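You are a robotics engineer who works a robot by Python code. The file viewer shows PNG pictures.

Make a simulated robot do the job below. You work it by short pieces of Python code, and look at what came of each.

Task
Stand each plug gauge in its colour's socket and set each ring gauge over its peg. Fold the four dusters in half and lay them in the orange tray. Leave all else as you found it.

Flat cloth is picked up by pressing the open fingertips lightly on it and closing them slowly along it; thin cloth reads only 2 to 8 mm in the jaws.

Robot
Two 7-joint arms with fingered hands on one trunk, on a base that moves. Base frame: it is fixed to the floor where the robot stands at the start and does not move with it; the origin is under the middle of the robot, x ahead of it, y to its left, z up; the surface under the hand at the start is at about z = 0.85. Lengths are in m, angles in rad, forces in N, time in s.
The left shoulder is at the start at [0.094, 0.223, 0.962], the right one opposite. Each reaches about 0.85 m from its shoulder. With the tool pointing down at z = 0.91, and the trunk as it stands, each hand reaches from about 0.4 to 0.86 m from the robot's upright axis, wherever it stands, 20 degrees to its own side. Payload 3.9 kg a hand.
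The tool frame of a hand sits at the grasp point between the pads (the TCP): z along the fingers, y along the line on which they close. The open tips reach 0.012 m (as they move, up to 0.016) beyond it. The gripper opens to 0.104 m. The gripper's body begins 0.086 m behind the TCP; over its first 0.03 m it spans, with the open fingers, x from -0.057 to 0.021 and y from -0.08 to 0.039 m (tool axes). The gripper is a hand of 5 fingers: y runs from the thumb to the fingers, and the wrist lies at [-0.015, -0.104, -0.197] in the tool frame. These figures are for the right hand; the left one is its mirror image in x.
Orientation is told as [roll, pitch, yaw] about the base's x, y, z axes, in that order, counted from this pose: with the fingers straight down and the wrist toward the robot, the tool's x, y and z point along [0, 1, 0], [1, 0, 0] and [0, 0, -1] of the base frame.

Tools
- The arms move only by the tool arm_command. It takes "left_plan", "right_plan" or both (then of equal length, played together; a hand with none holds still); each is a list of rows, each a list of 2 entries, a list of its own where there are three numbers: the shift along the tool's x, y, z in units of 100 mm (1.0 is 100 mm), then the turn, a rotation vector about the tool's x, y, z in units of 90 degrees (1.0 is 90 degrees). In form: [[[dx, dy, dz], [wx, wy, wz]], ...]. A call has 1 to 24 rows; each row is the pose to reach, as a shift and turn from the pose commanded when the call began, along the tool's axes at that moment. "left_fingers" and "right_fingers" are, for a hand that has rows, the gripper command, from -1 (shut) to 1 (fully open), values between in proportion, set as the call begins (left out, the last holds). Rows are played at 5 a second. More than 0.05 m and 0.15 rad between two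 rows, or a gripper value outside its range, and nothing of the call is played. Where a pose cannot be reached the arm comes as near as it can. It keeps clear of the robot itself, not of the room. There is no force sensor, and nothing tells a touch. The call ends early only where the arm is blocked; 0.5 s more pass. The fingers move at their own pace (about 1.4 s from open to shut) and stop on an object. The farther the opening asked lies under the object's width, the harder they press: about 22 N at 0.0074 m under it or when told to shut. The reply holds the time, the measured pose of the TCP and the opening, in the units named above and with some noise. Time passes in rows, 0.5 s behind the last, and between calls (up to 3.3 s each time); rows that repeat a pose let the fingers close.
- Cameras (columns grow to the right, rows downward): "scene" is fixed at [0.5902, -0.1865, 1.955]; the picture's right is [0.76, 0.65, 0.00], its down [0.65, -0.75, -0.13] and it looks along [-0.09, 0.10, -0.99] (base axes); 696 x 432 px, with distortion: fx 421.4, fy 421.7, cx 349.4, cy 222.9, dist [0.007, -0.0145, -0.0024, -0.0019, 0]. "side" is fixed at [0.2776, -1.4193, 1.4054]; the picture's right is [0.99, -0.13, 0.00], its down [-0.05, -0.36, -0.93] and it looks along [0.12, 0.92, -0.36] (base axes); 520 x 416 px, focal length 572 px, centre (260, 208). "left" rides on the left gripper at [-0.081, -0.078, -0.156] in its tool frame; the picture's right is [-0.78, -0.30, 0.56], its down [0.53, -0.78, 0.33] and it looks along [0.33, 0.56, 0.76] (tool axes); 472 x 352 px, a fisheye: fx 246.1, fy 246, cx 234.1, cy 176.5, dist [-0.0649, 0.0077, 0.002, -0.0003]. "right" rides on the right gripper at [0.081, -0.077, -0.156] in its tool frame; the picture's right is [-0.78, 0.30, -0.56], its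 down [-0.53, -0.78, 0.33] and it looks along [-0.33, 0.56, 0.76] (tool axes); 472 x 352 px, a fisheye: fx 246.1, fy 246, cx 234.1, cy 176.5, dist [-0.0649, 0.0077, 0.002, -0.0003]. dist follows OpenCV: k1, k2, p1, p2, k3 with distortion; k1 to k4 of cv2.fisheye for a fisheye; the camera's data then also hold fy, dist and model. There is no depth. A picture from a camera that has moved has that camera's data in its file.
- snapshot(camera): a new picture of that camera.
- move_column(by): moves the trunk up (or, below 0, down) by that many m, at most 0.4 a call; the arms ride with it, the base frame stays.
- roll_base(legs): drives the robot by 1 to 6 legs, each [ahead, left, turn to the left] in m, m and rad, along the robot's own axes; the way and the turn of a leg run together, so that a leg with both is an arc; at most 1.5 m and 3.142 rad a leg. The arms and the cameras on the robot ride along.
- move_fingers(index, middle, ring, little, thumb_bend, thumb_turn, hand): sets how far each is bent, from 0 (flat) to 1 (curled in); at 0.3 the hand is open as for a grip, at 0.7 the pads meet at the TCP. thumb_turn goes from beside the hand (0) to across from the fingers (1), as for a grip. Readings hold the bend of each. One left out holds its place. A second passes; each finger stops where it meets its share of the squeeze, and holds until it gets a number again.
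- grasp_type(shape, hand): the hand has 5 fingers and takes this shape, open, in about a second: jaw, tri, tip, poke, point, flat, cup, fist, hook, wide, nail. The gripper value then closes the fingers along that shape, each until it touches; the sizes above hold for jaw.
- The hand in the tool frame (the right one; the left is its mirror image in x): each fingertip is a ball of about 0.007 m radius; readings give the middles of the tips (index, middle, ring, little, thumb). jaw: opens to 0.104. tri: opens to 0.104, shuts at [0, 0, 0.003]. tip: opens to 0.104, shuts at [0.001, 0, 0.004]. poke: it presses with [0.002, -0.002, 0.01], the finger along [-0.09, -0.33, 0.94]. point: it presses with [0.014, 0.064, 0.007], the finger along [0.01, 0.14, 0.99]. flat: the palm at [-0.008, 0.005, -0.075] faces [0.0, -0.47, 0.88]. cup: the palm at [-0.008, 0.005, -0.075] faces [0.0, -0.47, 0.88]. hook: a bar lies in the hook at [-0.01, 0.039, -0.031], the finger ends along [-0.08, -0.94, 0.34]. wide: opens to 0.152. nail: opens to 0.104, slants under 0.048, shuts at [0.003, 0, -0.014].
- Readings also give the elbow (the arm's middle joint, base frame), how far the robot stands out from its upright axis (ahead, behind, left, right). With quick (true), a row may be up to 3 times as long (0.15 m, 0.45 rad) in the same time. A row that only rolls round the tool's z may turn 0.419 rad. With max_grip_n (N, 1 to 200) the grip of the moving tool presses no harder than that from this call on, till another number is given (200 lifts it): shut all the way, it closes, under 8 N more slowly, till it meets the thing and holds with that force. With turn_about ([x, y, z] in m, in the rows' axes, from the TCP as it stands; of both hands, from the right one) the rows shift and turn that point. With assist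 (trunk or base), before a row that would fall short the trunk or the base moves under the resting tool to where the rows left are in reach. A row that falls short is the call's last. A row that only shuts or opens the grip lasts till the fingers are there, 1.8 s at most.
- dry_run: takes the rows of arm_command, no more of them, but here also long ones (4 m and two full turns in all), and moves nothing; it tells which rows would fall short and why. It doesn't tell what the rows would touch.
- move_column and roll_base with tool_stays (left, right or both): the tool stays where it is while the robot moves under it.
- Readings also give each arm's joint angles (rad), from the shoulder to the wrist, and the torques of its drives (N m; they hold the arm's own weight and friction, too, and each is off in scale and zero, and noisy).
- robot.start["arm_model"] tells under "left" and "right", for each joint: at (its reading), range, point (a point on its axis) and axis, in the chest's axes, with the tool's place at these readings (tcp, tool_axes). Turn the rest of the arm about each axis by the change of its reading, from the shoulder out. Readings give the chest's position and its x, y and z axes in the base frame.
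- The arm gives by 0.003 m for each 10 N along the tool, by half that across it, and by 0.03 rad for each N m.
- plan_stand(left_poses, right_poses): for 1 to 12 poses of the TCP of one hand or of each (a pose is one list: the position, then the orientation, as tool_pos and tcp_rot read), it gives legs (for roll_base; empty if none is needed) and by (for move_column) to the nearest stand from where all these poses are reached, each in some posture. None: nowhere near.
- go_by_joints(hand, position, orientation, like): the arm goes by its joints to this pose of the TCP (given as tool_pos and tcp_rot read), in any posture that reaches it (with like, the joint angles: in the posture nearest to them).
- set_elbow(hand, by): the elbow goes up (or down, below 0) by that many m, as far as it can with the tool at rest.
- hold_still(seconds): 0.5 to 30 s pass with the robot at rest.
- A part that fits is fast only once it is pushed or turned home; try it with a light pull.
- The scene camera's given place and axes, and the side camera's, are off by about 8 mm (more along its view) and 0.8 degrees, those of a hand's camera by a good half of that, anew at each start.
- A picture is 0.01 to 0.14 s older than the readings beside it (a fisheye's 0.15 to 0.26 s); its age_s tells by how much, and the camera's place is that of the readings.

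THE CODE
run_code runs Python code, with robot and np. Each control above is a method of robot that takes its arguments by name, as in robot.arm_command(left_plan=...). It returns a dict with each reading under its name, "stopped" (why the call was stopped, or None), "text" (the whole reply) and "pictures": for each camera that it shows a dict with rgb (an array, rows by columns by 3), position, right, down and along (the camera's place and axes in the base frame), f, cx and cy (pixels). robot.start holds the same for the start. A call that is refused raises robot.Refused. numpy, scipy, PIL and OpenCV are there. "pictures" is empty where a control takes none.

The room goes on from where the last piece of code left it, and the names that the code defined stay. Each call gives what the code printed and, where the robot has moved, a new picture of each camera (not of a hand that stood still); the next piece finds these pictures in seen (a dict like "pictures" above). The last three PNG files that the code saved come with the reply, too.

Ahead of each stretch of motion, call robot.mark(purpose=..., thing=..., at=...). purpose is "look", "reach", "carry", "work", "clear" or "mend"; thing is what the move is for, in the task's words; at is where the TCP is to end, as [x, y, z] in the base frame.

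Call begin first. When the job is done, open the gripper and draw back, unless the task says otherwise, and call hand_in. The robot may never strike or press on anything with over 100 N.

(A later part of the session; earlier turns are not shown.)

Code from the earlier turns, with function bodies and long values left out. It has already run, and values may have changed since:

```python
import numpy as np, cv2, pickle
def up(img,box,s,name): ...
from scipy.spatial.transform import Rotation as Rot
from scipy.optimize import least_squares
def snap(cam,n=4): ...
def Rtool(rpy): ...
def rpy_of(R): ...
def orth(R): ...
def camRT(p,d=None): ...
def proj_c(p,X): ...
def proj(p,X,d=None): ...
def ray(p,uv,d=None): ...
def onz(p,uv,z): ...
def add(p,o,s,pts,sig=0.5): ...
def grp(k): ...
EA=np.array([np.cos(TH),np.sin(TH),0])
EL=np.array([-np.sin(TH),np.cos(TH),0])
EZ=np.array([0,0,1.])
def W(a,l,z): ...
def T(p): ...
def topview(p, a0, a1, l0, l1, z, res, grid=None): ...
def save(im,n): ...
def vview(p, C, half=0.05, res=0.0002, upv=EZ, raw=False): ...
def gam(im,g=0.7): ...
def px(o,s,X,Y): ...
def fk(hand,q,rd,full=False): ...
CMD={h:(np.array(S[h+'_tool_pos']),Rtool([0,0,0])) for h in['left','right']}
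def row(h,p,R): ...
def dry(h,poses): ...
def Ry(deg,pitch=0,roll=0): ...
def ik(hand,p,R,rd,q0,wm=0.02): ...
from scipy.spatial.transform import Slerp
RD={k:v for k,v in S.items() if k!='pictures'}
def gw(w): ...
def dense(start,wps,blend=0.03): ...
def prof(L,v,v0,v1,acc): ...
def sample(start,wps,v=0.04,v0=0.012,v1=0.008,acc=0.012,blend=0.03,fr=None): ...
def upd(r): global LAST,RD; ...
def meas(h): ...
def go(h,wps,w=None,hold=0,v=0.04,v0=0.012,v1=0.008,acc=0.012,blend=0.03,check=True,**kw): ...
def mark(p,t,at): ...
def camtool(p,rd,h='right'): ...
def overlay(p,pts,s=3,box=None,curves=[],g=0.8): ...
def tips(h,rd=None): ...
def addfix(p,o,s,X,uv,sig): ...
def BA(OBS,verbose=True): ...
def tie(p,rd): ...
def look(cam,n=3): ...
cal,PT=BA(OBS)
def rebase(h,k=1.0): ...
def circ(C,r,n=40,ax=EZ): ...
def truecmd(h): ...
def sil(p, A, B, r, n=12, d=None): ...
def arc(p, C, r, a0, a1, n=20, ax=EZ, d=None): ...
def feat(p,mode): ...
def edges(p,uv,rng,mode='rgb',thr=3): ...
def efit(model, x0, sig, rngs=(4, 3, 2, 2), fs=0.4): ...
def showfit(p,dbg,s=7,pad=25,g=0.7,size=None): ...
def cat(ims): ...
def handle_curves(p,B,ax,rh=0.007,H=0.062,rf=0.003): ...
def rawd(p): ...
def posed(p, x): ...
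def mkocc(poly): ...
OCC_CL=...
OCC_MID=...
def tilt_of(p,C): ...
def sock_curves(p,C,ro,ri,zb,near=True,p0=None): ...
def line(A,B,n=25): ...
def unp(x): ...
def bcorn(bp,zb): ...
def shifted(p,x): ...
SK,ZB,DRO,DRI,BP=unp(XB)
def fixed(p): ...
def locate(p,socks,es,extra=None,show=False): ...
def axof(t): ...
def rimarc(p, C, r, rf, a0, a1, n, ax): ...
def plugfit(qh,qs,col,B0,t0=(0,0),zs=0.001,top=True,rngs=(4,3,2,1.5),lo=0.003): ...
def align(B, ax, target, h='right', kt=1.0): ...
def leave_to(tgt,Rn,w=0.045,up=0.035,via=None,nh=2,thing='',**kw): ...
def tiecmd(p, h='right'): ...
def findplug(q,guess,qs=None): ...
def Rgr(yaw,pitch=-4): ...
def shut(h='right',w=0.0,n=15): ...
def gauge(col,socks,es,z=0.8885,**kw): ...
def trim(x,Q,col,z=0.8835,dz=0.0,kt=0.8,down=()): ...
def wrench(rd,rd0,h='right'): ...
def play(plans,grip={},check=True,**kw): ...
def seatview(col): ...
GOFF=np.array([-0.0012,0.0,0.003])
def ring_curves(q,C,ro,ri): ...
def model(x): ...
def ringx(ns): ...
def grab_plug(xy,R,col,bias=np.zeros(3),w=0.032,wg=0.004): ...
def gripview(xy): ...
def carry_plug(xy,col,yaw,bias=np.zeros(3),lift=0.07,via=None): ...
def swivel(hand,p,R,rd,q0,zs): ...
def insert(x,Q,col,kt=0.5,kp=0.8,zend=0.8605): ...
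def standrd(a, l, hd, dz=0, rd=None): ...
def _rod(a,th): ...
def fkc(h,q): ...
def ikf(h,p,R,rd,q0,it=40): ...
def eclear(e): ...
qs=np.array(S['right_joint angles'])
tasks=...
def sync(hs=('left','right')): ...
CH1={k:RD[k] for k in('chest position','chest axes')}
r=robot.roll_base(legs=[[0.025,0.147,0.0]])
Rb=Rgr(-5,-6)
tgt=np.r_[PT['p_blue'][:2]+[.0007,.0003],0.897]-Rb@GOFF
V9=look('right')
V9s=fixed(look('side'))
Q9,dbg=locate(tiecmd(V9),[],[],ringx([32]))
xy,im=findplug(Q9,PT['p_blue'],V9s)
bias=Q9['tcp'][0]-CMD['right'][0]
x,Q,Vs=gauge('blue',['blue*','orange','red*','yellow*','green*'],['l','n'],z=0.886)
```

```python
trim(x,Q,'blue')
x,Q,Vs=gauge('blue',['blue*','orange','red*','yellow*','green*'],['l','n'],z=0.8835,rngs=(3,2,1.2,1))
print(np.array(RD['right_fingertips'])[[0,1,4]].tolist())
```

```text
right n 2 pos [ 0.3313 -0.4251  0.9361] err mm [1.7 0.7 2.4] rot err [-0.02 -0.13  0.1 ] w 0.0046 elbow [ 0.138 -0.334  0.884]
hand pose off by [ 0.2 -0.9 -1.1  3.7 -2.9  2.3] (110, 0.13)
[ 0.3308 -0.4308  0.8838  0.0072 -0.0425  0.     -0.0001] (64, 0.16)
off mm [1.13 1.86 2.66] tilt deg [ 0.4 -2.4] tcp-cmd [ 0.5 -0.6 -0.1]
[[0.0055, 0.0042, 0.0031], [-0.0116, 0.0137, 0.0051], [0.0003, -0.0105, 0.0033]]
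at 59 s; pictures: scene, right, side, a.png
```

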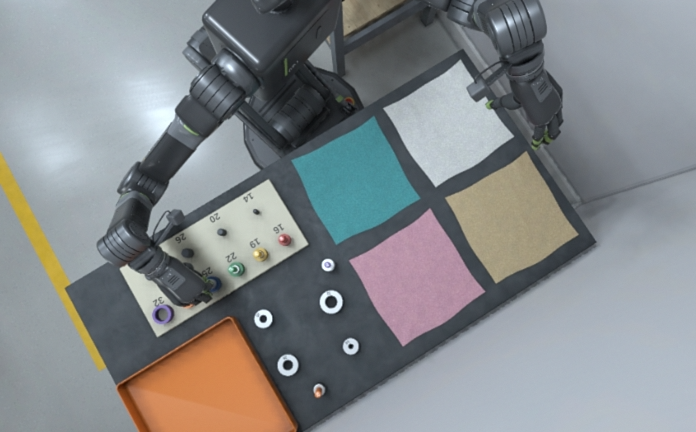

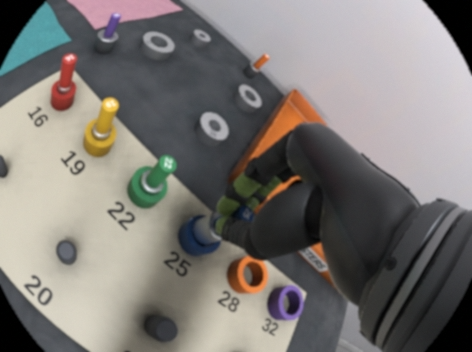

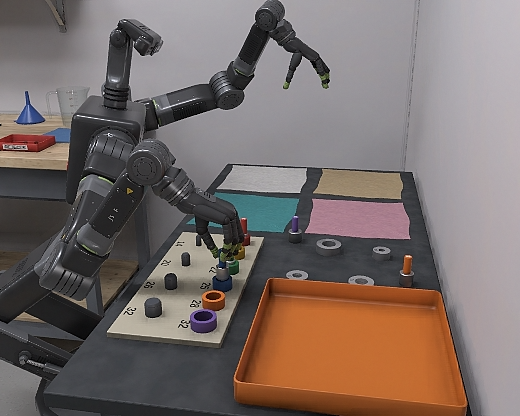

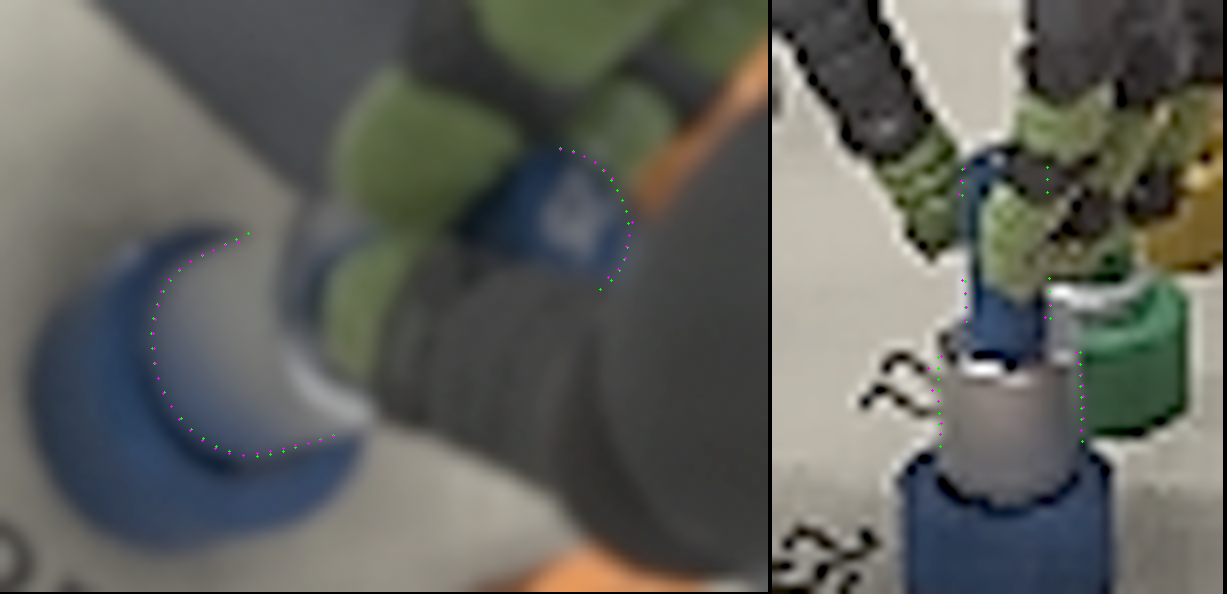

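```python
insert(x,Q,'blue',kt=0.5,kp=1.0)
print(np.array(RD['right_fingertips'])[[0,1,4]].tolist())
```

```text
right n 9 pos [ 0.3288 -0.4261  0.9152] err mm [0.5 0.5 4.9] rot err [ 0.26 -0.19  0.12] w 0.005 elbow [ 0.126 -0.324  0.868]
[[0.0053, 0.0091, 0.0044], [-0.0112, 0.0092, 0.0041], [-0.0014, -0.0095, 0.0029]]
at 61 s; pictures: scene, right, side, a.png
```

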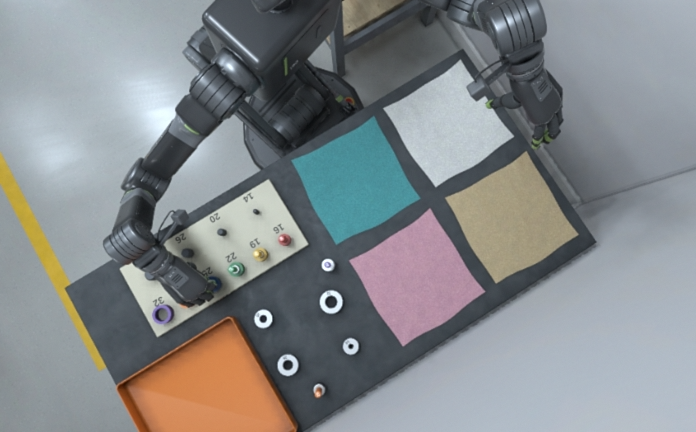

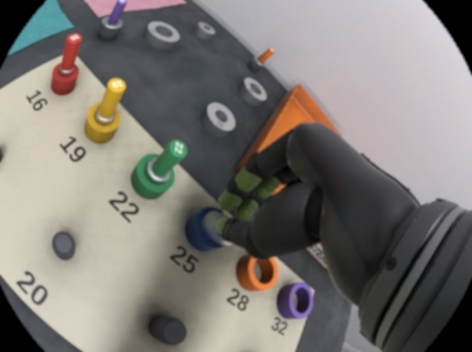

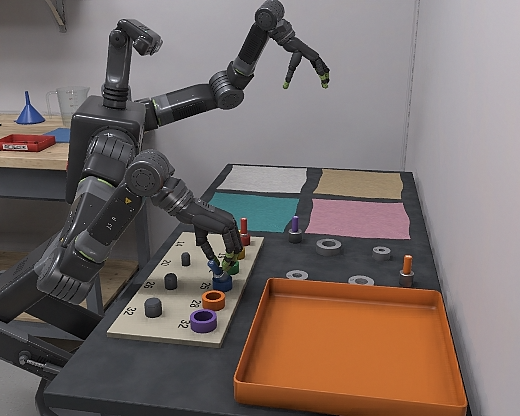

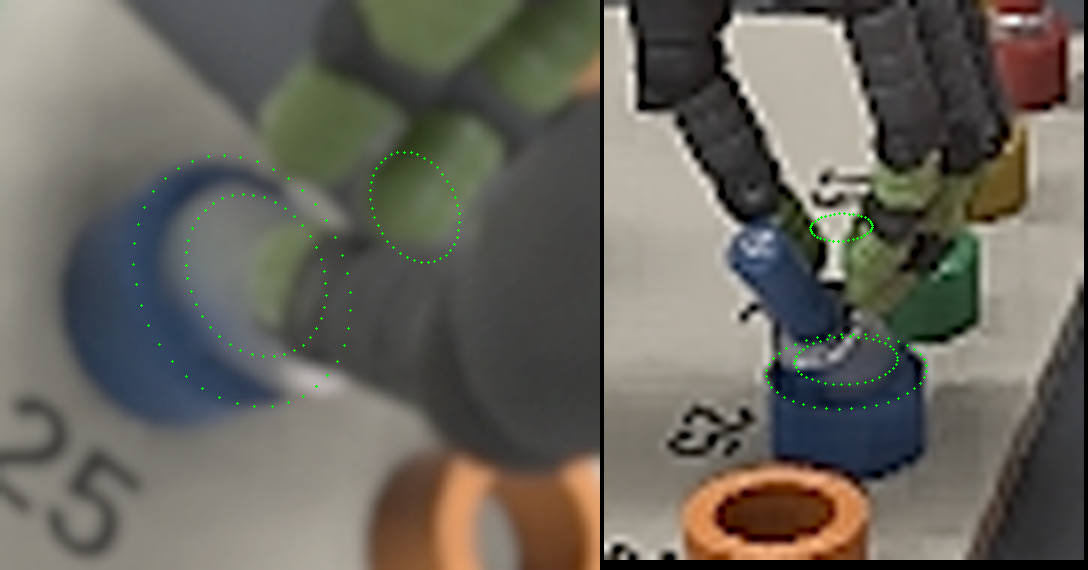

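```python
V=look('right',4);V['occ']=OCC_CL;Vs=fixed(look('side',6));Vc=fixed(look('scene',6))
Q,_=locate(V,['blue*','red*','yellow*','green*'],['l','n']);print(Q['tcp'][0],CMD['right'][0])
tp=np.array(RD['right_fingertips'])@Q['tcp'][1].T+Q['tcp'][0];print(np.array([T(t-SK['blue']) for t in tp])*1000)
save(cat([overlay(Vs,list(tp),14,(195,245,250,305),[],0.6),overlay(Vc,list(tp),14,(180,260,240,320),[],0.6)]),'a.png')
save(overlay(Q,[],8,(170,170,310,300),[],0.55),'b.png')
```

```text
hand pose off by [ 0.1 -1.9 -1.7  3.7 -2.2  0.3] (78, 0.11)
[ 0.3289 -0.428   0.9135] [ 0.3283 -0.4266  0.9103]
[[  6.0713  11.3643  28.8218]
 [  9.7407  -4.708   29.5747]
 [ 13.6053 -20.9547  33.5697]
 [ 17.5485 -34.1466  47.326 ]
 [-10.6637   0.7375  28.4898]]
at 61 s; pictures: a.png, b.png
```

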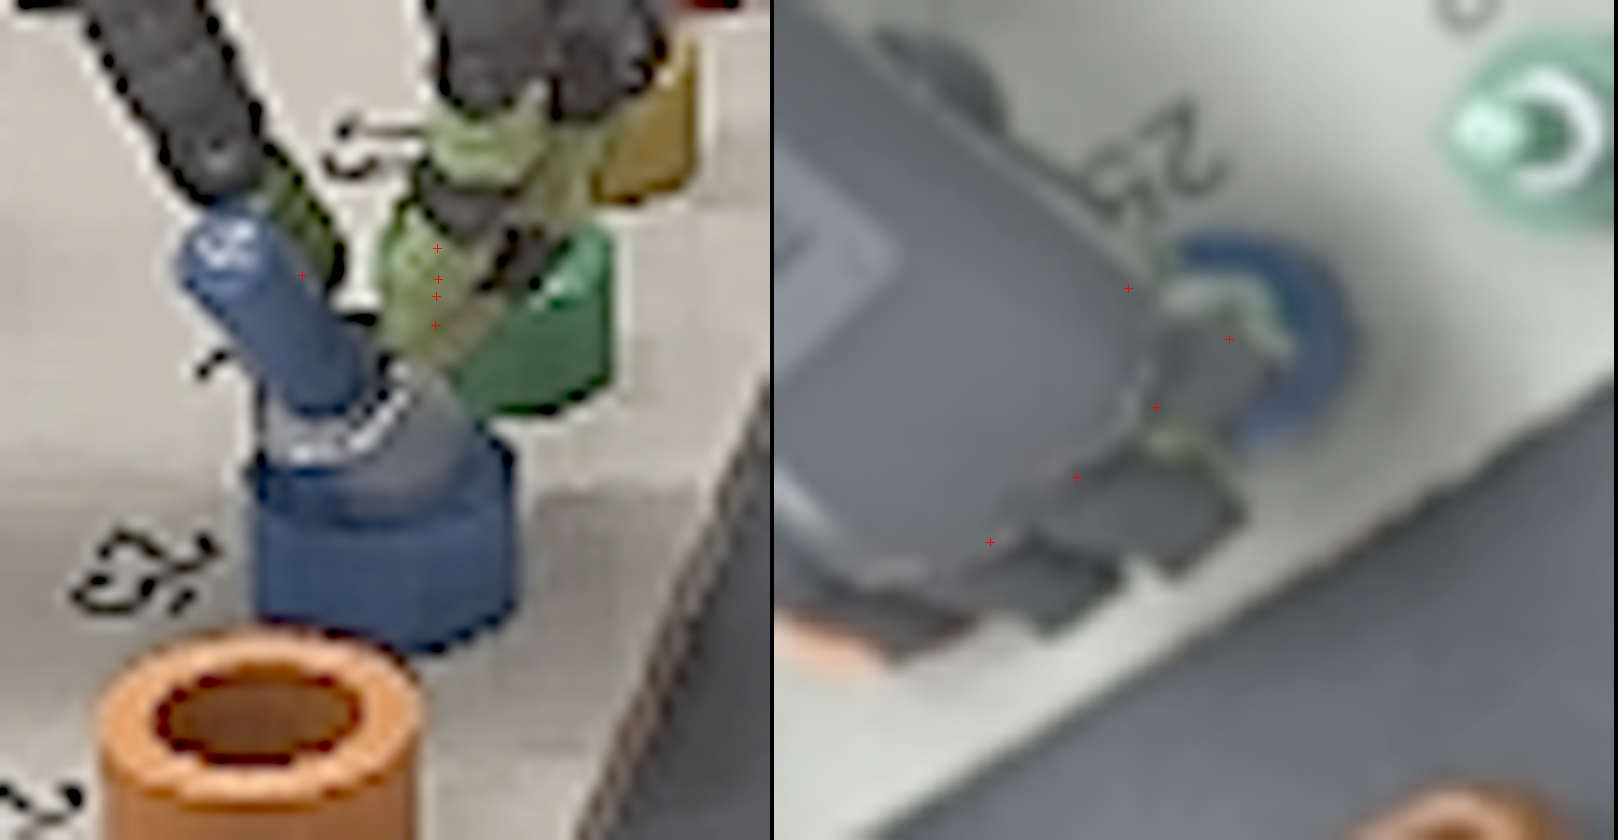

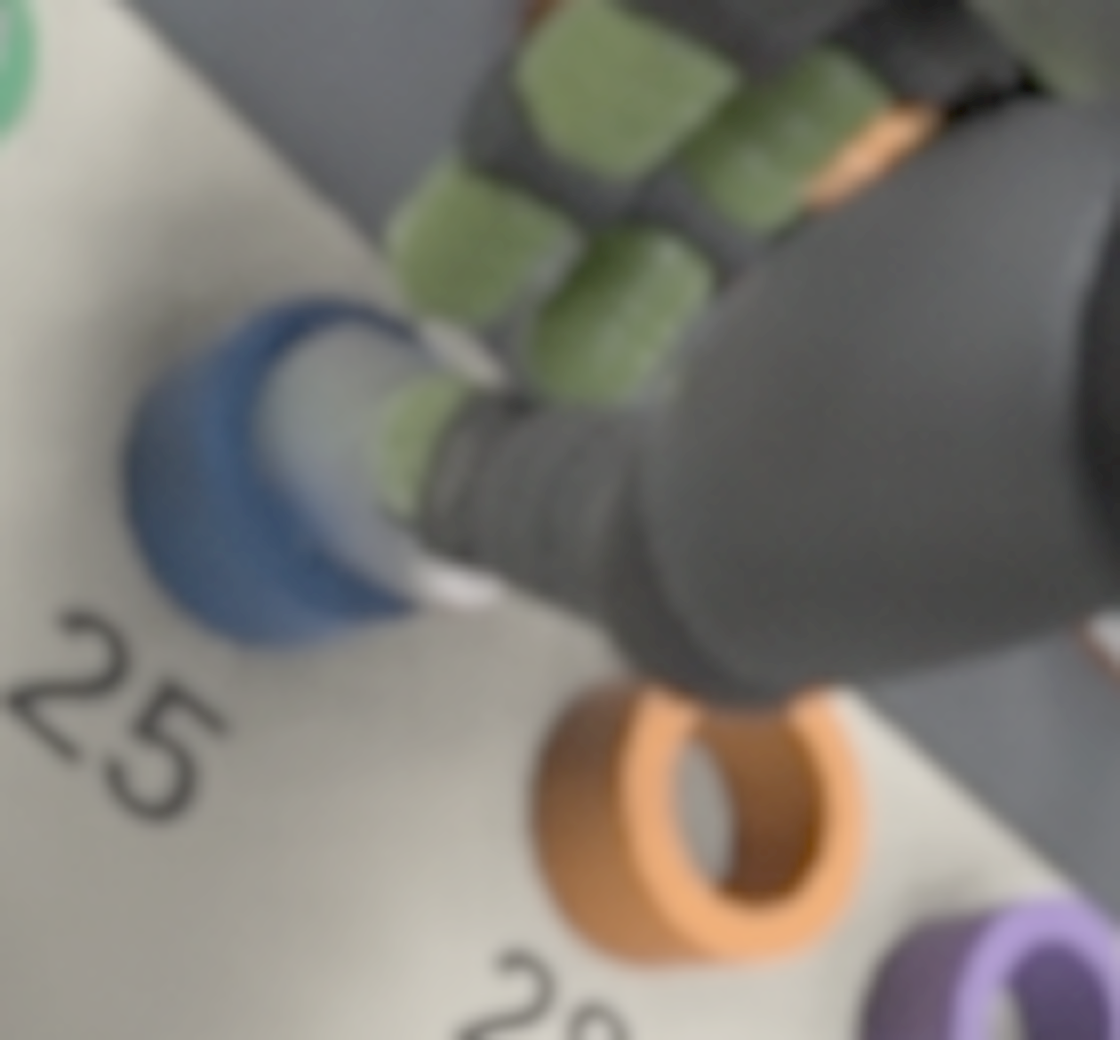

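```python
def axt(az,th): return np.cos(th)*EZ+np.sin(th)*(np.cos(az)*EA+np.sin(az)*EL)
o1=px((195,245),14,224,245);o2=px((195,245),14,332,398);o3=px((170,170),8,470,470);o4=px((170,170),8,350,410)
def f(x):
    B=x[:3];ax=axt(x[3],x[4]);return np.r_[proj(Vs,B+.062*ax)[0]-o1,proj(Vs,B+.024*ax)[0]-o2,(proj(Q,B+.024*ax)[0]-o3)/4,(proj(Q,B+.002*ax)[0]-o4)/4,(B-SK['blue'])/.004]
s=least_squares(f,np.r_[SK['blue'],-2.1,0.6],x_scale=[.001]*3+[.02,.02]);print(T(s.x[:3]-SK['blue'])*1000,np.degrees(s.x[3:]),s.fun.round(1))
Qn={k:v for k,v in Q.items() if k!='occ'}
def model(x):
    B=x[:3];ax=axt(x[3],x[4]);rb=0.0123;o=[]
    o+=[(Qn,proj(Q,rimarc(Q,B+.002*ax,rb,.002,-85,85,20,ax)),'rgb')]
    o+=[(Qn,proj(Q,c),'rgb') for c in sil(Q,B+.003*ax,B+.02*ax,rb,7)]
    o+=[(Vs,proj(Vs,c),'chroma') for c in sil(Vs,B+.032*ax,B+.058*ax,.0075,8)]
    o+=[(Vs,proj(Vs,rimarc(Vs,B+.0585*ax,.0075,.003,95,265,10,ax)),'chroma')]
    o+=[(Vs,proj(Vs,arc(Vs,B+.0235*ax,.0075,-70,70,8,ax)),'chroma')]
    return o
x,sd,q,dbg=efit(model,s.x,[.003]*3+[.15,.15],rngs=(4,3,2,1.5));print(T(x[:3]-SK['blue'])*1000,np.degrees(x[3:]),sd,q)
XT=x;B=x[:3];ax=axt(x[3],x[4])
for s_ in(0.012,0.024,0.045,0.062):print(s_,T(B+s_*ax-SK['blue'])*1000)
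cv=[circ(B,.0123,40,ax),circ(B+.024*ax,.0123,40,ax),circ(B+.06*ax,.0075,30,ax),circ(SK['blue'],.0128)]
save(cat([overlay(Vs,[],12,(195,245,250,305),cv,0.6),overlay(Q,[],8,(180,185,280,275),cv,0.55)]),'a.png')
```

```text
[ 2.7871  3.0551 -2.9778] [-116.5334   35.5659] [-0.1  0.   0.4 -0.6  0.5  0.9 -0.3  0.7  0.9  0.5 -0.7]
[-0.6134  5.6218  0.4595] [-109.4385   39.0015] [0.0004 0.0005 0.0006 0.0294 0.0137] (57, 0.2)
0.012 [-3.1267 -1.4999  9.7851]
0.024 [-5.64   -8.6215 19.1106]
0.045 [-10.0383 -21.0843  35.4304]
0.062 [-13.5988 -31.1732  48.6416]
at 61 s; pictures: a.png
```

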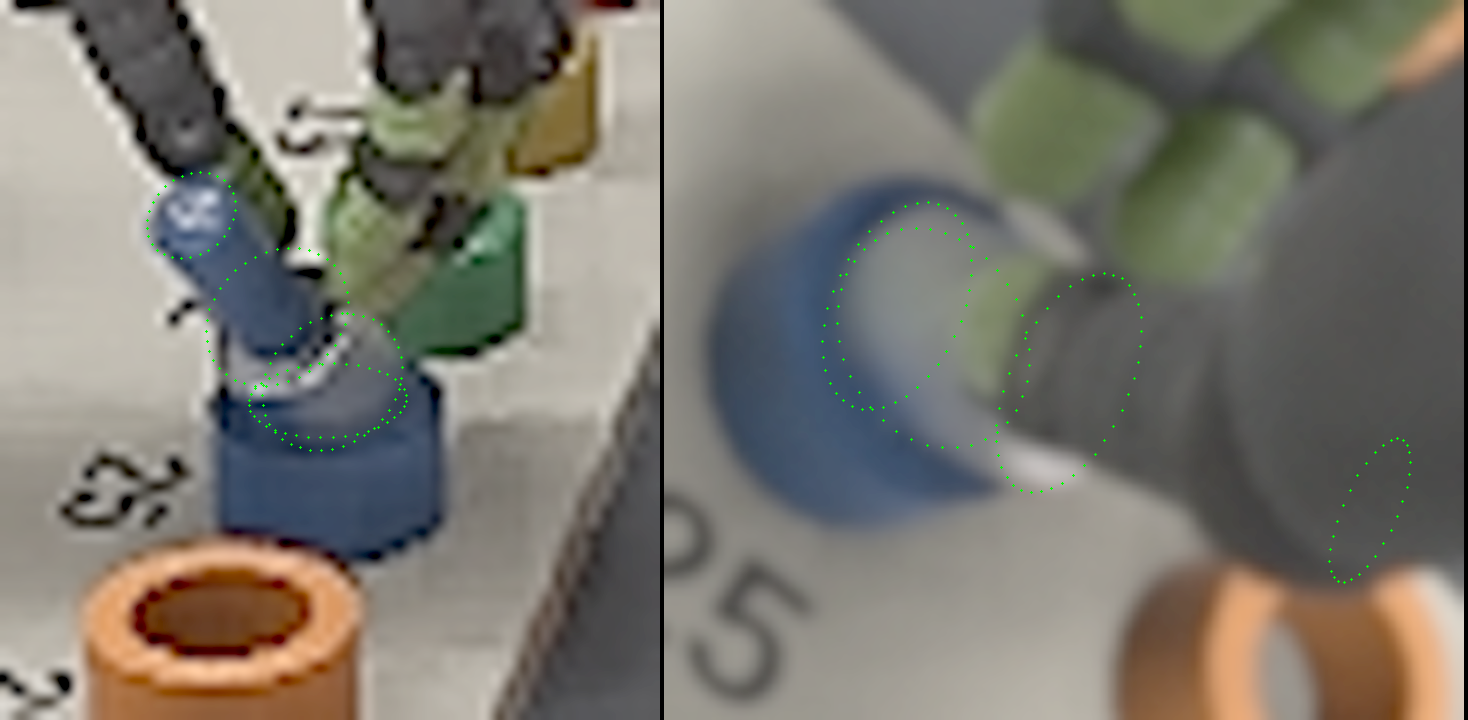

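```python
p,R=CMD['right']
mark('mend','blue plug gauge leaning in its socket',p+0.04*EZ)
play({'right':[(p+d*EZ,R) for d in (0.002,0.004,0.007,0.011,0.016)]})
Vs=fixed(look('side',4));V=look('right',3);V['occ']=OCC_CL
Q,_=locate(tiecmd(V),['blue*','red*','yellow*','green*'],['l','n'])
save(cat([overlay(Vs,[],12,(195,240,250,305),cv,0.6),overlay(Q,[],7,(170,185,290,295),cv,0.55)]),'a.png')
```

```text
right n 5 pos [ 0.3287 -0.4282  0.9286] err mm [ 0.4 -1.6  2.3] rot err [ 0.21 -0.19  0.  ] w 0.0049 elbow [ 0.133 -0.33   0.879]
hand pose off by [ 0.8 -1.6 -2.7  4.9 -3.1  4.6] (80, 0.14)
at 62 s; pictures: scene, right, side, a.png
```

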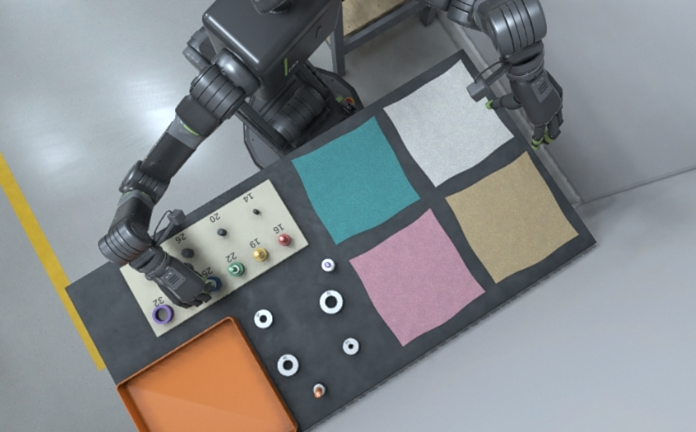

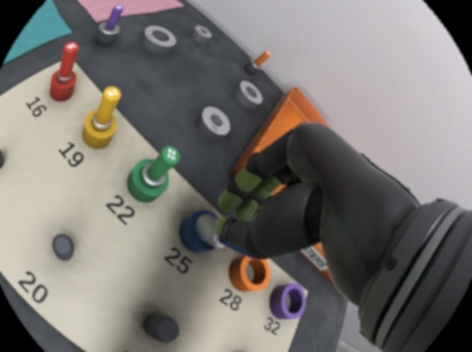

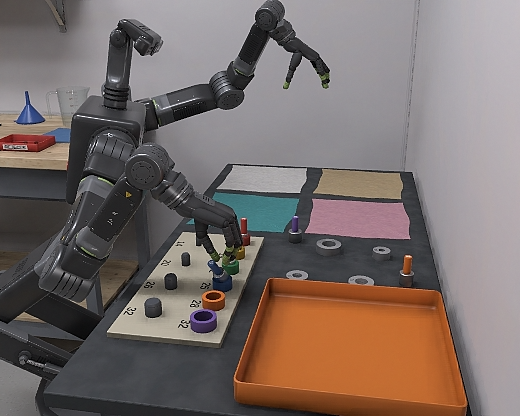

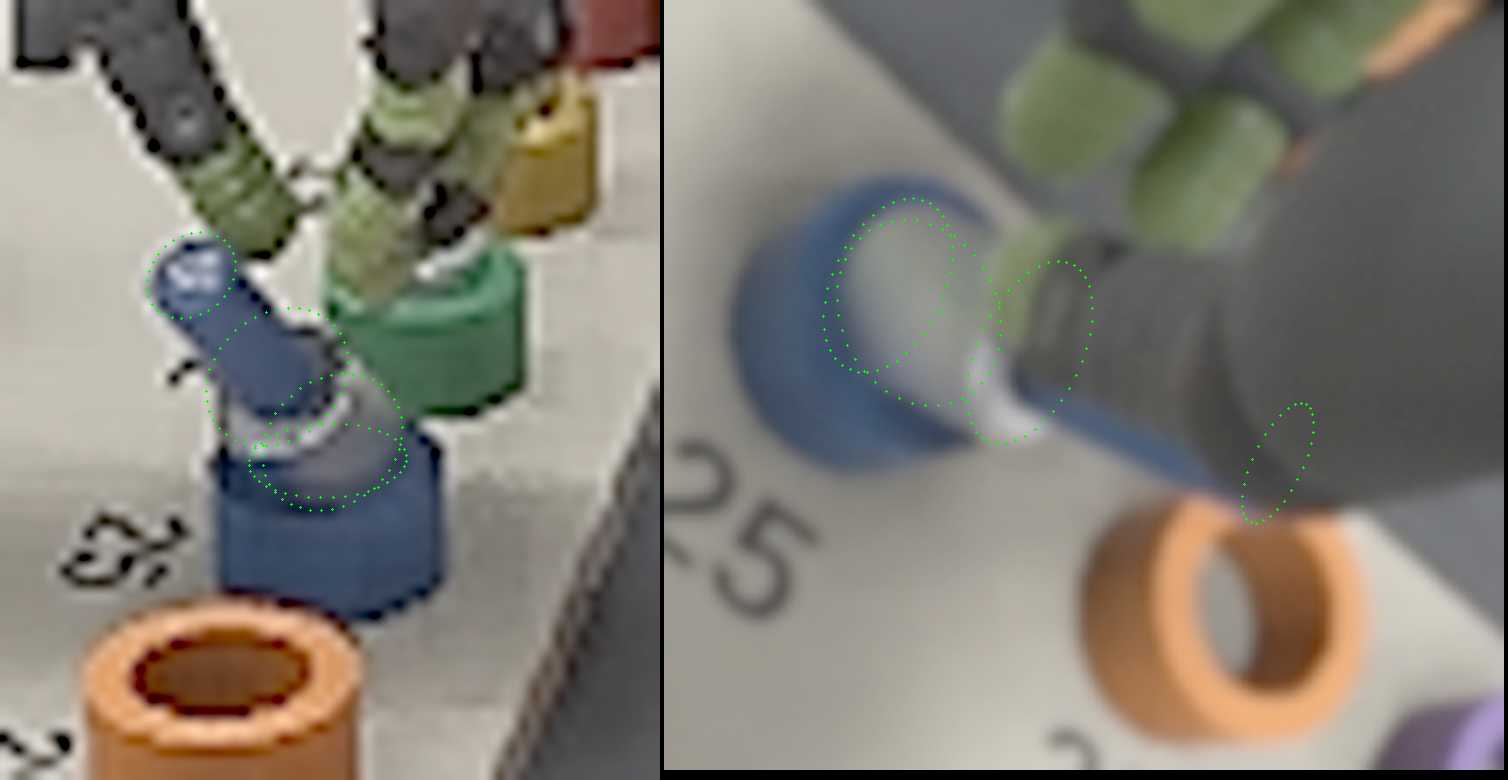

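```python
Qn={k:v for k,v in Q.items() if k!='occ'}
def model(x):
    B=x[:3];ax=axt(x[3],x[4]);rb=0.0123;o=[]
    o+=[(Qn,proj(Q,rimarc(Q,B+.002*ax,rb,.002,-85,85,20,ax)),'rgb')]
    o+=[(Qn,proj(Q,c),'rgb') for c in sil(Q,B+.003*ax,B+.02*ax,rb,7)]
    cs=sil(Q,B+.034*ax,B+.052*ax,.0075,8);cs.sort(key=lambda c:-proj(Q,c)[:,1].mean());o+=[(Qn,proj(Q,cs[0]),'rgb')]
    o+=[(Vs,proj(Vs,c),'rgb') for c in sil(Vs,B+.038*ax,B+.058*ax,.0075,8)]
    o+=[(Vs,proj(Vs,rimarc(Vs,B+.0585*ax,.0075,.003,95,265,10,ax)),'rgb')]
    o+=[(Vs,proj(Vs,arc(Vs,B+.0235*ax,.0075,-70,70,8,ax)),'chroma')]
    return o
x,sd,q,dbg=efit(model,XT,[.003]*3+[.15,.15],rngs=(3,2,1.5));print(T(x[:3]-SK['blue'])*1000,np.degrees(x[3:]),q)
XT=x;B=x[:3];ax=axt(x[3],x[4]);print(T(B+.047*ax-SK['blue'])*1000)
def rot_to(a,b,k=1):
    v=np.cross(a,b);return Rot.from_rotvec(k*v/np.linalg.norm(v)*np.arctan2(np.linalg.norm(v),a@b)).as_matrix()
GOFF=np.array([0.0005,0,0.003])
q0=np.array(RD['right_joint angles'])
for yaw in(-25,-10,5,20):
    Rt_=rot_to(EZ,ax)@Rgr(yaw,-4);pt=B+0.047*ax-Rt_@GOFF
    q,e,m,j,pts=ikf('right',pt,Rt_,RD,q0)
    tp=np.array([[-.043,.024,-.012],[-.028,.023,0],[0,-.024,.003],[-.058,0,-.1]])@Rt_.T+pt
    print(yaw,q.round(2),round(e,3),'elbow',T(pts[3]).round(3),'wrist',T(pts[5]).round(3),'tips z',tp[:,2].round(3),dry('right',[(pt,Rt_)])[:60].split('\n')[0])
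save(cat([showfit(Qn,dbg,7,12),showfit(Vs,dbg,12,12)]),'a.png')
```

```text
[-0.7178  5.7311  1.5204] [-107.6812   40.2873] (65, 0.22)
[ -9.9482 -23.2244  37.3725]
-25 [-0.35  0.82  1.47  1.74  1.65 -1.51  0.17] 0.0 elbow [ 0.082 -0.318  0.853] wrist [ 0.28  -0.447  1.042] tips z [0.906 0.906 0.914 0.959] every row is in reach
-10 [-0.31  0.83  1.44  1.62  1.79 -1.53 -0.13] 0.0 elbow [ 0.092 -0.317  0.85 ] wrist [ 0.286 -0.472  1.024] tips z [0.912 0.912 0.91  0.961] every row is in reach
5 [-0.26  0.86  1.4   1.49  1.94 -1.6  -0.42] 0.0 elbow [ 0.107 -0.32   0.854] wrist [ 0.3   -0.495  1.008] tips z [0.919 0.917 0.907 0.965] every row is in reach
20 [-0.22  0.92  1.34  1.35  2.06 -1.7  -0.69] 0.0 elbow [ 0.125 -0.326  0.865] wrist [ 0.32  -0.516  0.997] tips z [0.927 0.924 0.904 0.971] every row is in reach
at 62 s; pictures: scene, side, a.png
```

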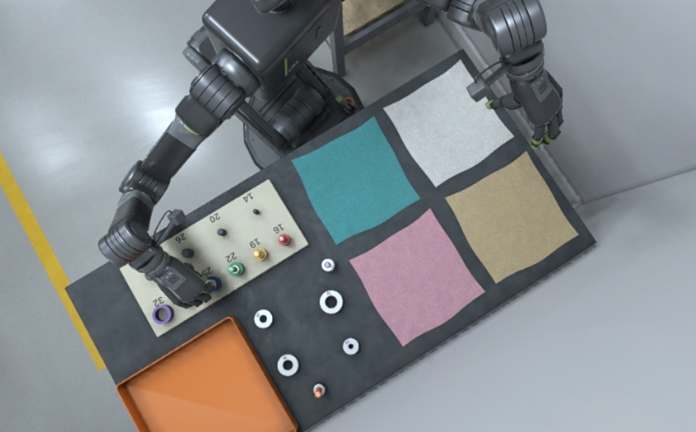

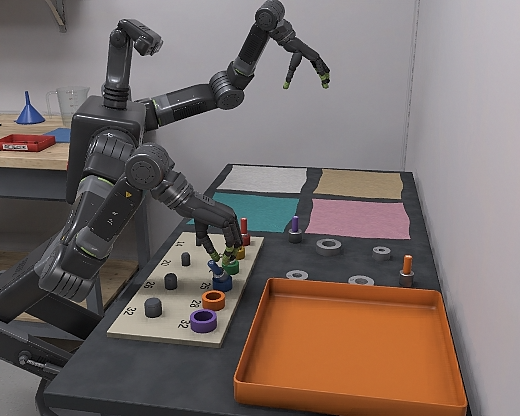

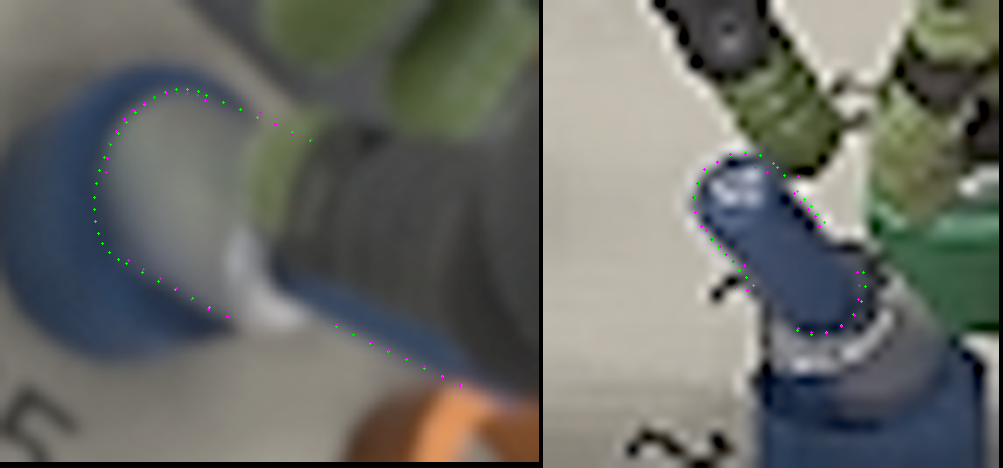

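```python
Rt_=rot_to(EZ,ax)@Rgr(-10,-4);pt=B+0.047*ax-Rt_@GOFF
p,R=CMD['right'];Rm=Slerp([0,1],Rot.from_matrix([R,Rt_]))(0.25).as_matrix()
mark('mend','blue plug gauge, new grip',pt)
go('right',[(p+0.026*EZ-0.006*EL,Rm),(pt+0.036*ax,Rt_)],w=0.04,v=0.03,v0=0.008,blend=0.02)
Vs=fixed(look('side',4));V=look('right',3);V['occ']=OCC_MID
Q,dbg=locate(tiecmd(V),['blue*','red*','yellow*','green*'],['l','f']);print(Q['tcp'][0]-CMD['right'][0])
cv=[circ(B,.0123,40,ax),circ(B+.024*ax,.0123,40,ax),circ(B+.06*ax,.0075,30,ax),circ(SK['blue'],.0195)]
save(cat([overlay(Vs,[],9,(175,230,250,305),cv,0.6),overlay(Q,[],7,(160,165,280,275),cv,0.55)]),'a.png')
```

```text
right n 10 pos [ 0.2991 -0.474   0.9481] err mm [ 0.7 -1.2  0.2] rot err [0.21 0.1  0.44] w 0.0402 elbow [ 0.134 -0.318  0.854]
hand pose off by [-0.3 -1.4 -0.9  1.2  4.   1.1] (113, 0.12)
[-0.0004 -0.0019 -0.0008]
at 65 s; pictures: scene, right, side, a.png
```

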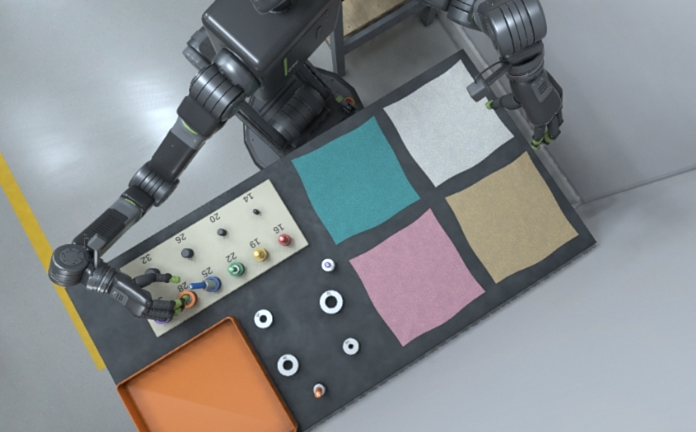

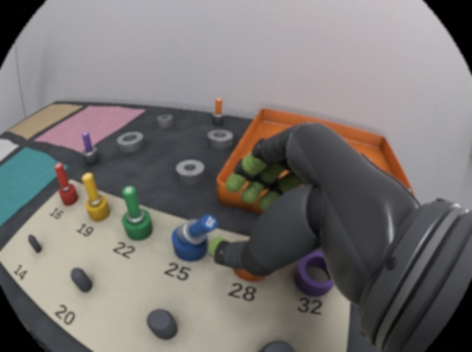

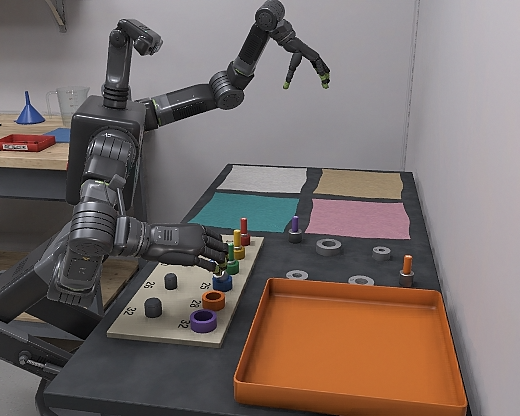

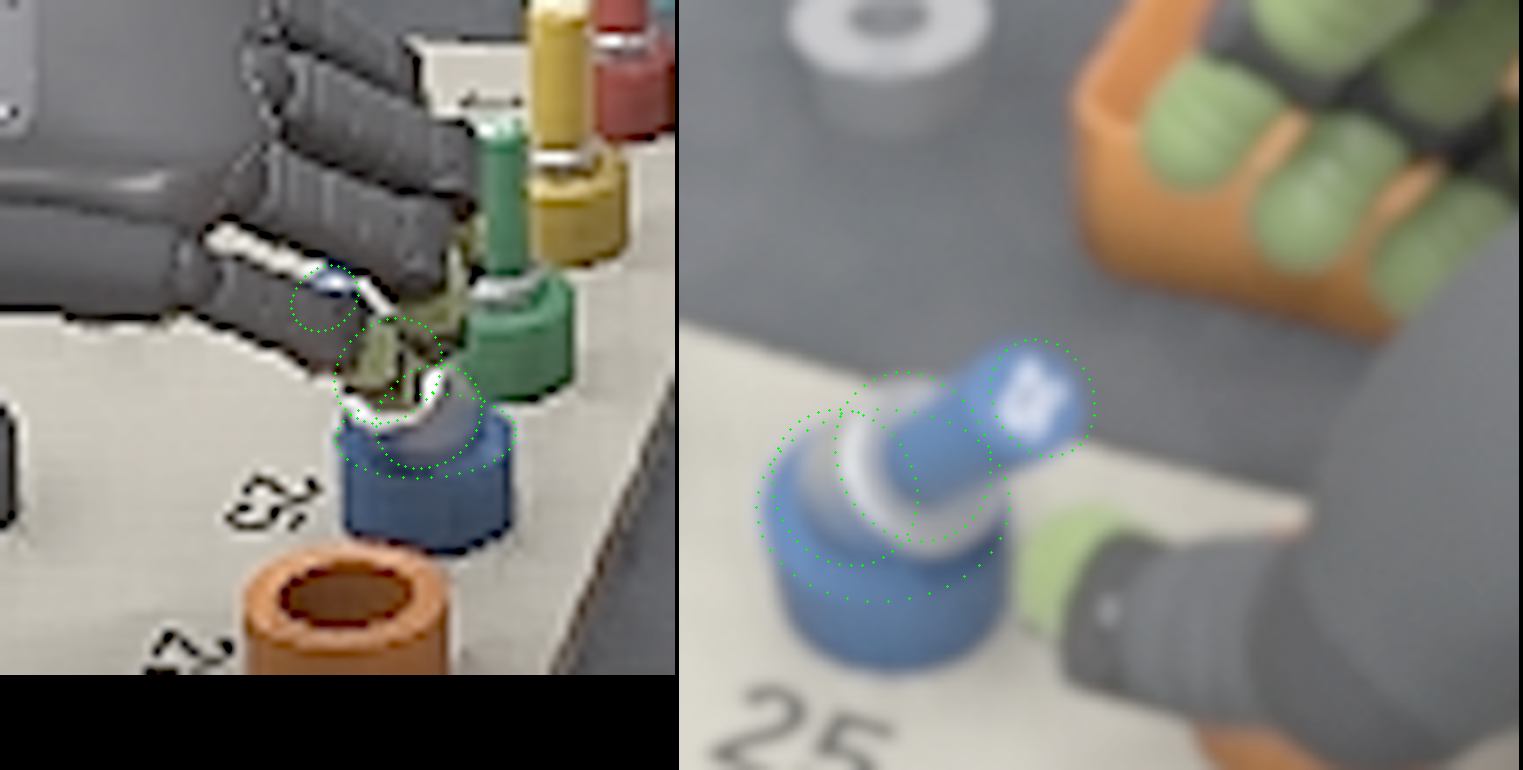

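```python
Vc=fixed(look('scene',6));Qn={k:v for k,v in Q.items() if k!='occ'}
def model(x):
    B=x[:3];ax=axt(x[3],x[4]);rb=0.0123;o=[]
    o+=[(Qn,proj(Q,rimarc(Q,B+.002*ax,rb,.002,-60,60,14,ax)),'rgb')]
    o+=[(Qn,proj(Q,c),'chroma') for c in sil(Q,B+.03*ax,B+.058*ax,.0074,9)]
    o+=[(Qn,proj(Q,rimarc(Q,B+.0585*ax,.0075,.003,95,265,14,ax)),'chroma')]
    o+=[(Qn,proj(Q,arc(Q,B+.0235*ax,.0072,-70,70,8,ax)),'chroma')]
    o+=[(Vc,proj(Vc,c),'chroma') for c in sil(Vc,B+.036*ax,B+.058*ax,.0073,8)]
    o+=[(Vc,proj(Vc,rimarc(Vc,B+.0585*ax,.0075,.003,100,260,8,ax)),'chroma')]
    return o
x,sd,q,dbg=efit(model,XT+[0,0,-.002,0,-.05],[.003]*3+[.15,.15],rngs=(4,3,2,1.5));print(T(x[:3]-SK['blue'])*1000,np.degrees(x[3:]),sd,q)
B=x[:3];ax=axt(x[3],x[4]);print(T(B+.047*ax-SK['blue'])*1000)
save(cat([showfit(Qn,dbg,9,12),showfit(Vc,dbg,14,14)]),'a.png')
```

```text
[ 0.8763  4.7713 -0.2673] [-111.296    38.2927] [0.0003 0.0004 0.0004 0.0097 0.0079] (66, 0.23)
[ -9.7015 -22.3648  36.6209]
at 65 s; pictures: a.png
```

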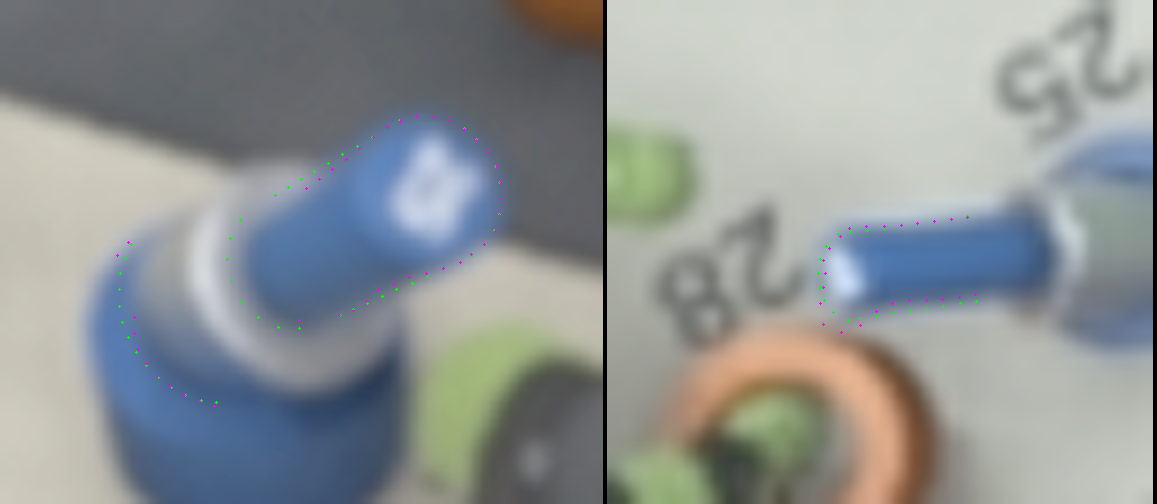

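```python
bias=Q['tcp'][0]-CMD['right'][0]
Rt_=rot_to(EZ,ax)@Rgr(-10,-4);pt=B+0.046*ax-Rt_@GOFF-bias
go('right',[(pt+0.02*ax,Rt_),(pt,Rt_)],w=0.03,v=0.015,v0=0.008,v1=0.004,acc=0.005,blend=0.01,max_grip_n=10)
def pinch(i=0.665,m=0.685,t=0.71):
    r=robot.move_fingers(index=i,middle=m,thumb_bend=t,hand='right');upd(r)
    print('pinch w',RD['right_gripper_width'],np.array(RD['right_fingertips'])[[0,1,4]].tolist(),RD['right_bend'],RD['clock'])
pinch()
V=look('right',3);V['occ']=OCC_CL;Vc=fixed(look('scene',3))
Q,dbg=locate(tiecmd(V),['blue*','red*','yellow*','green*'],['l','f']);print(Q['tcp'][0]-CMD['right'][0])
cv=[circ(B,.0123,40,ax),circ(B+.024*ax,.0123,40,ax),circ(B+.06*ax,.0075,30,ax)]
save(cat([overlay(Vc,[],9,(165,255,235,325),cv,0.6),overlay(Q,[],7,(170,165,290,275),cv,0.55)]),'a.png')
```

```text
right n 4 pos [ 0.3141 -0.4524  0.92  ] err mm [ 1.  -1.8  0.3] rot err [0.38 0.13 0.08] w 0.0303 elbow [ 0.125 -0.296  0.827]
pinch w 0.0039 [[0.0062, 0.0126, 0.0034], [-0.0112, 0.0096, 0.0037], [0.0019, -0.0063, 0.0016]] [0.65, 0.68, 0.58, 0.58, 0.72, 1.0] 67.3
hand pose off by [-0.1 -0.7 -0.6  3.1  3.   1.3] (100, 0.18)
[-0.0001 -0.0015 -0.0004]
at 67 s; pictures: scene, right, side, a.png
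```

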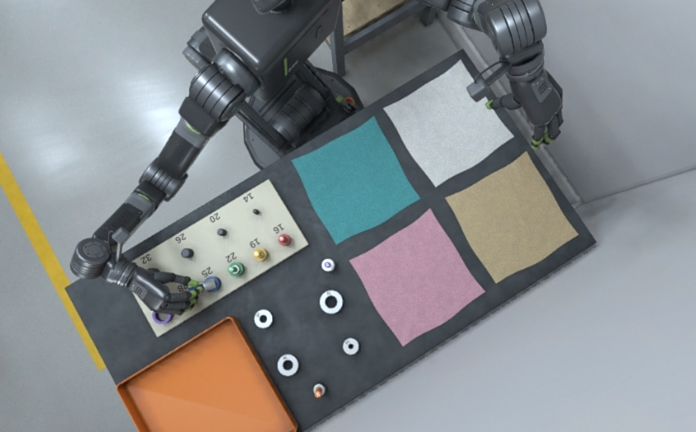

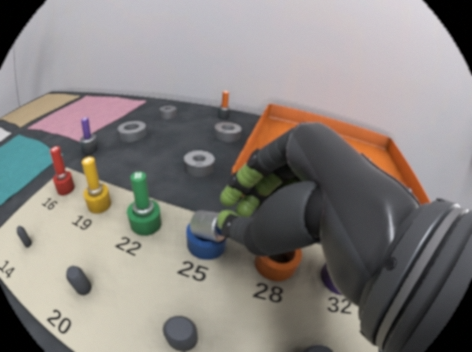

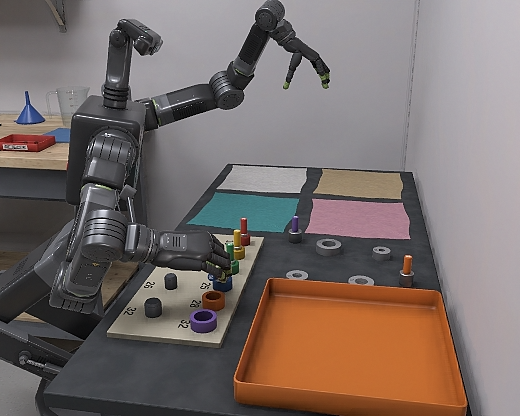

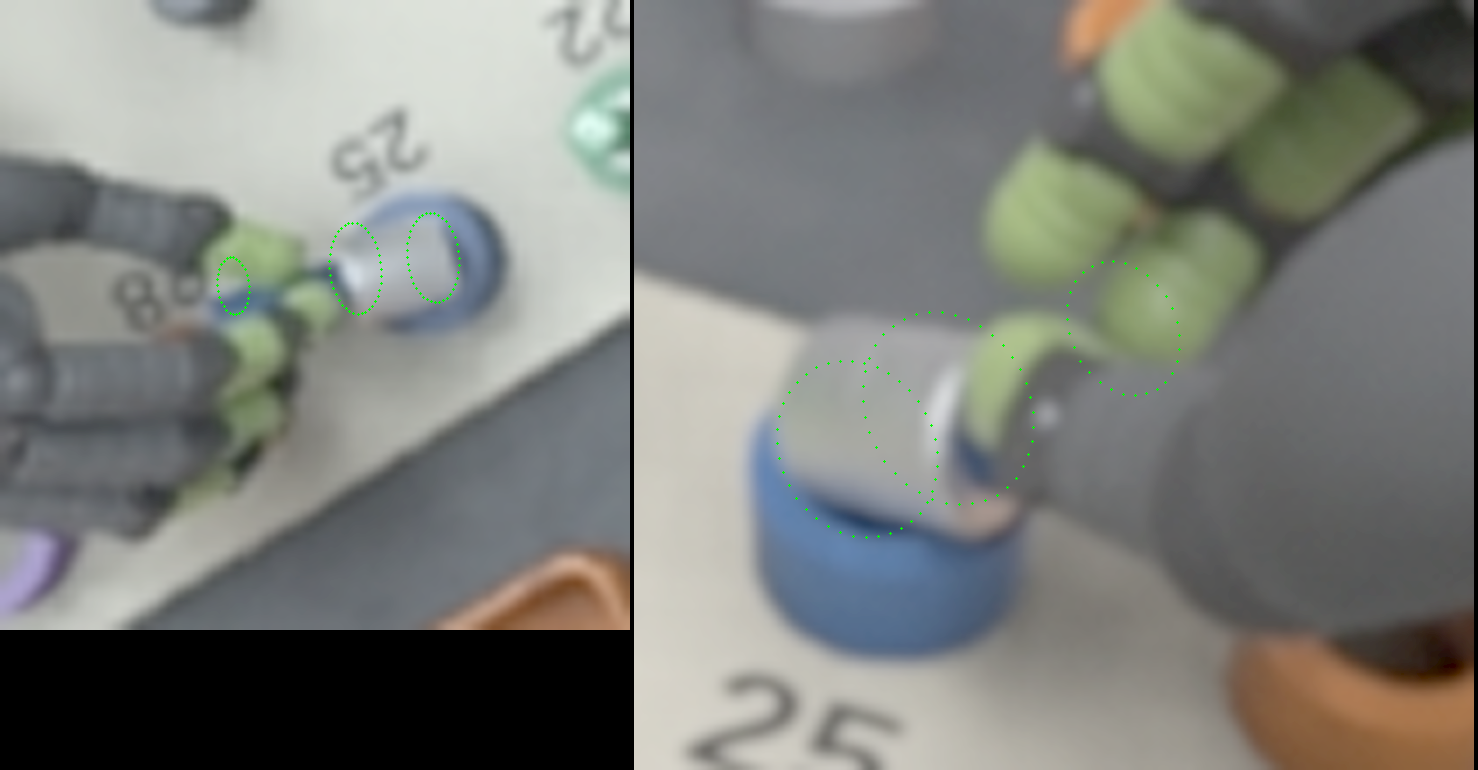

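```python
V=look('right',4);V['occ']=OCC_CL;Vc=fixed(look('scene',6));Vs=fixed(look('side',6))
Q,dbg=locate(tiecmd(V),['blue*','red*','yellow*','green*'],['l','f']);print(Q['tcp'][0]-CMD['right'][0])
tp=np.array(RD['right_fingertips'])@Q['tcp'][1].T+Q['tcp'][0];print(np.array([T(t-SK['blue']) for t in tp])*1000)
save(cat([overlay(Vc,list(tp),12,(170,262,230,322),[],0.7),overlay(Vs,list(tp),12,(185,245,245,312),[],0.6)]),'a.png')
save(overlay(Q,list(tp),9,(175,170,310,290),[],0.6),'b.png')
```

```text
hand pose off by [-0.1 -0.7 -0.7  3.1  2.9  1.3] (100, 0.17)
[-0.0001 -0.0015 -0.0004]
[[  1.5213 -16.5453  43.3811]
 [  2.2003 -30.5022  32.5831]
 [ 17.0224 -46.964   30.7466]
 [ 17.5666 -66.2711  32.2372]
 [-15.8724 -20.9232  35.8159]]
at 67 s; pictures: a.png, b.png
```

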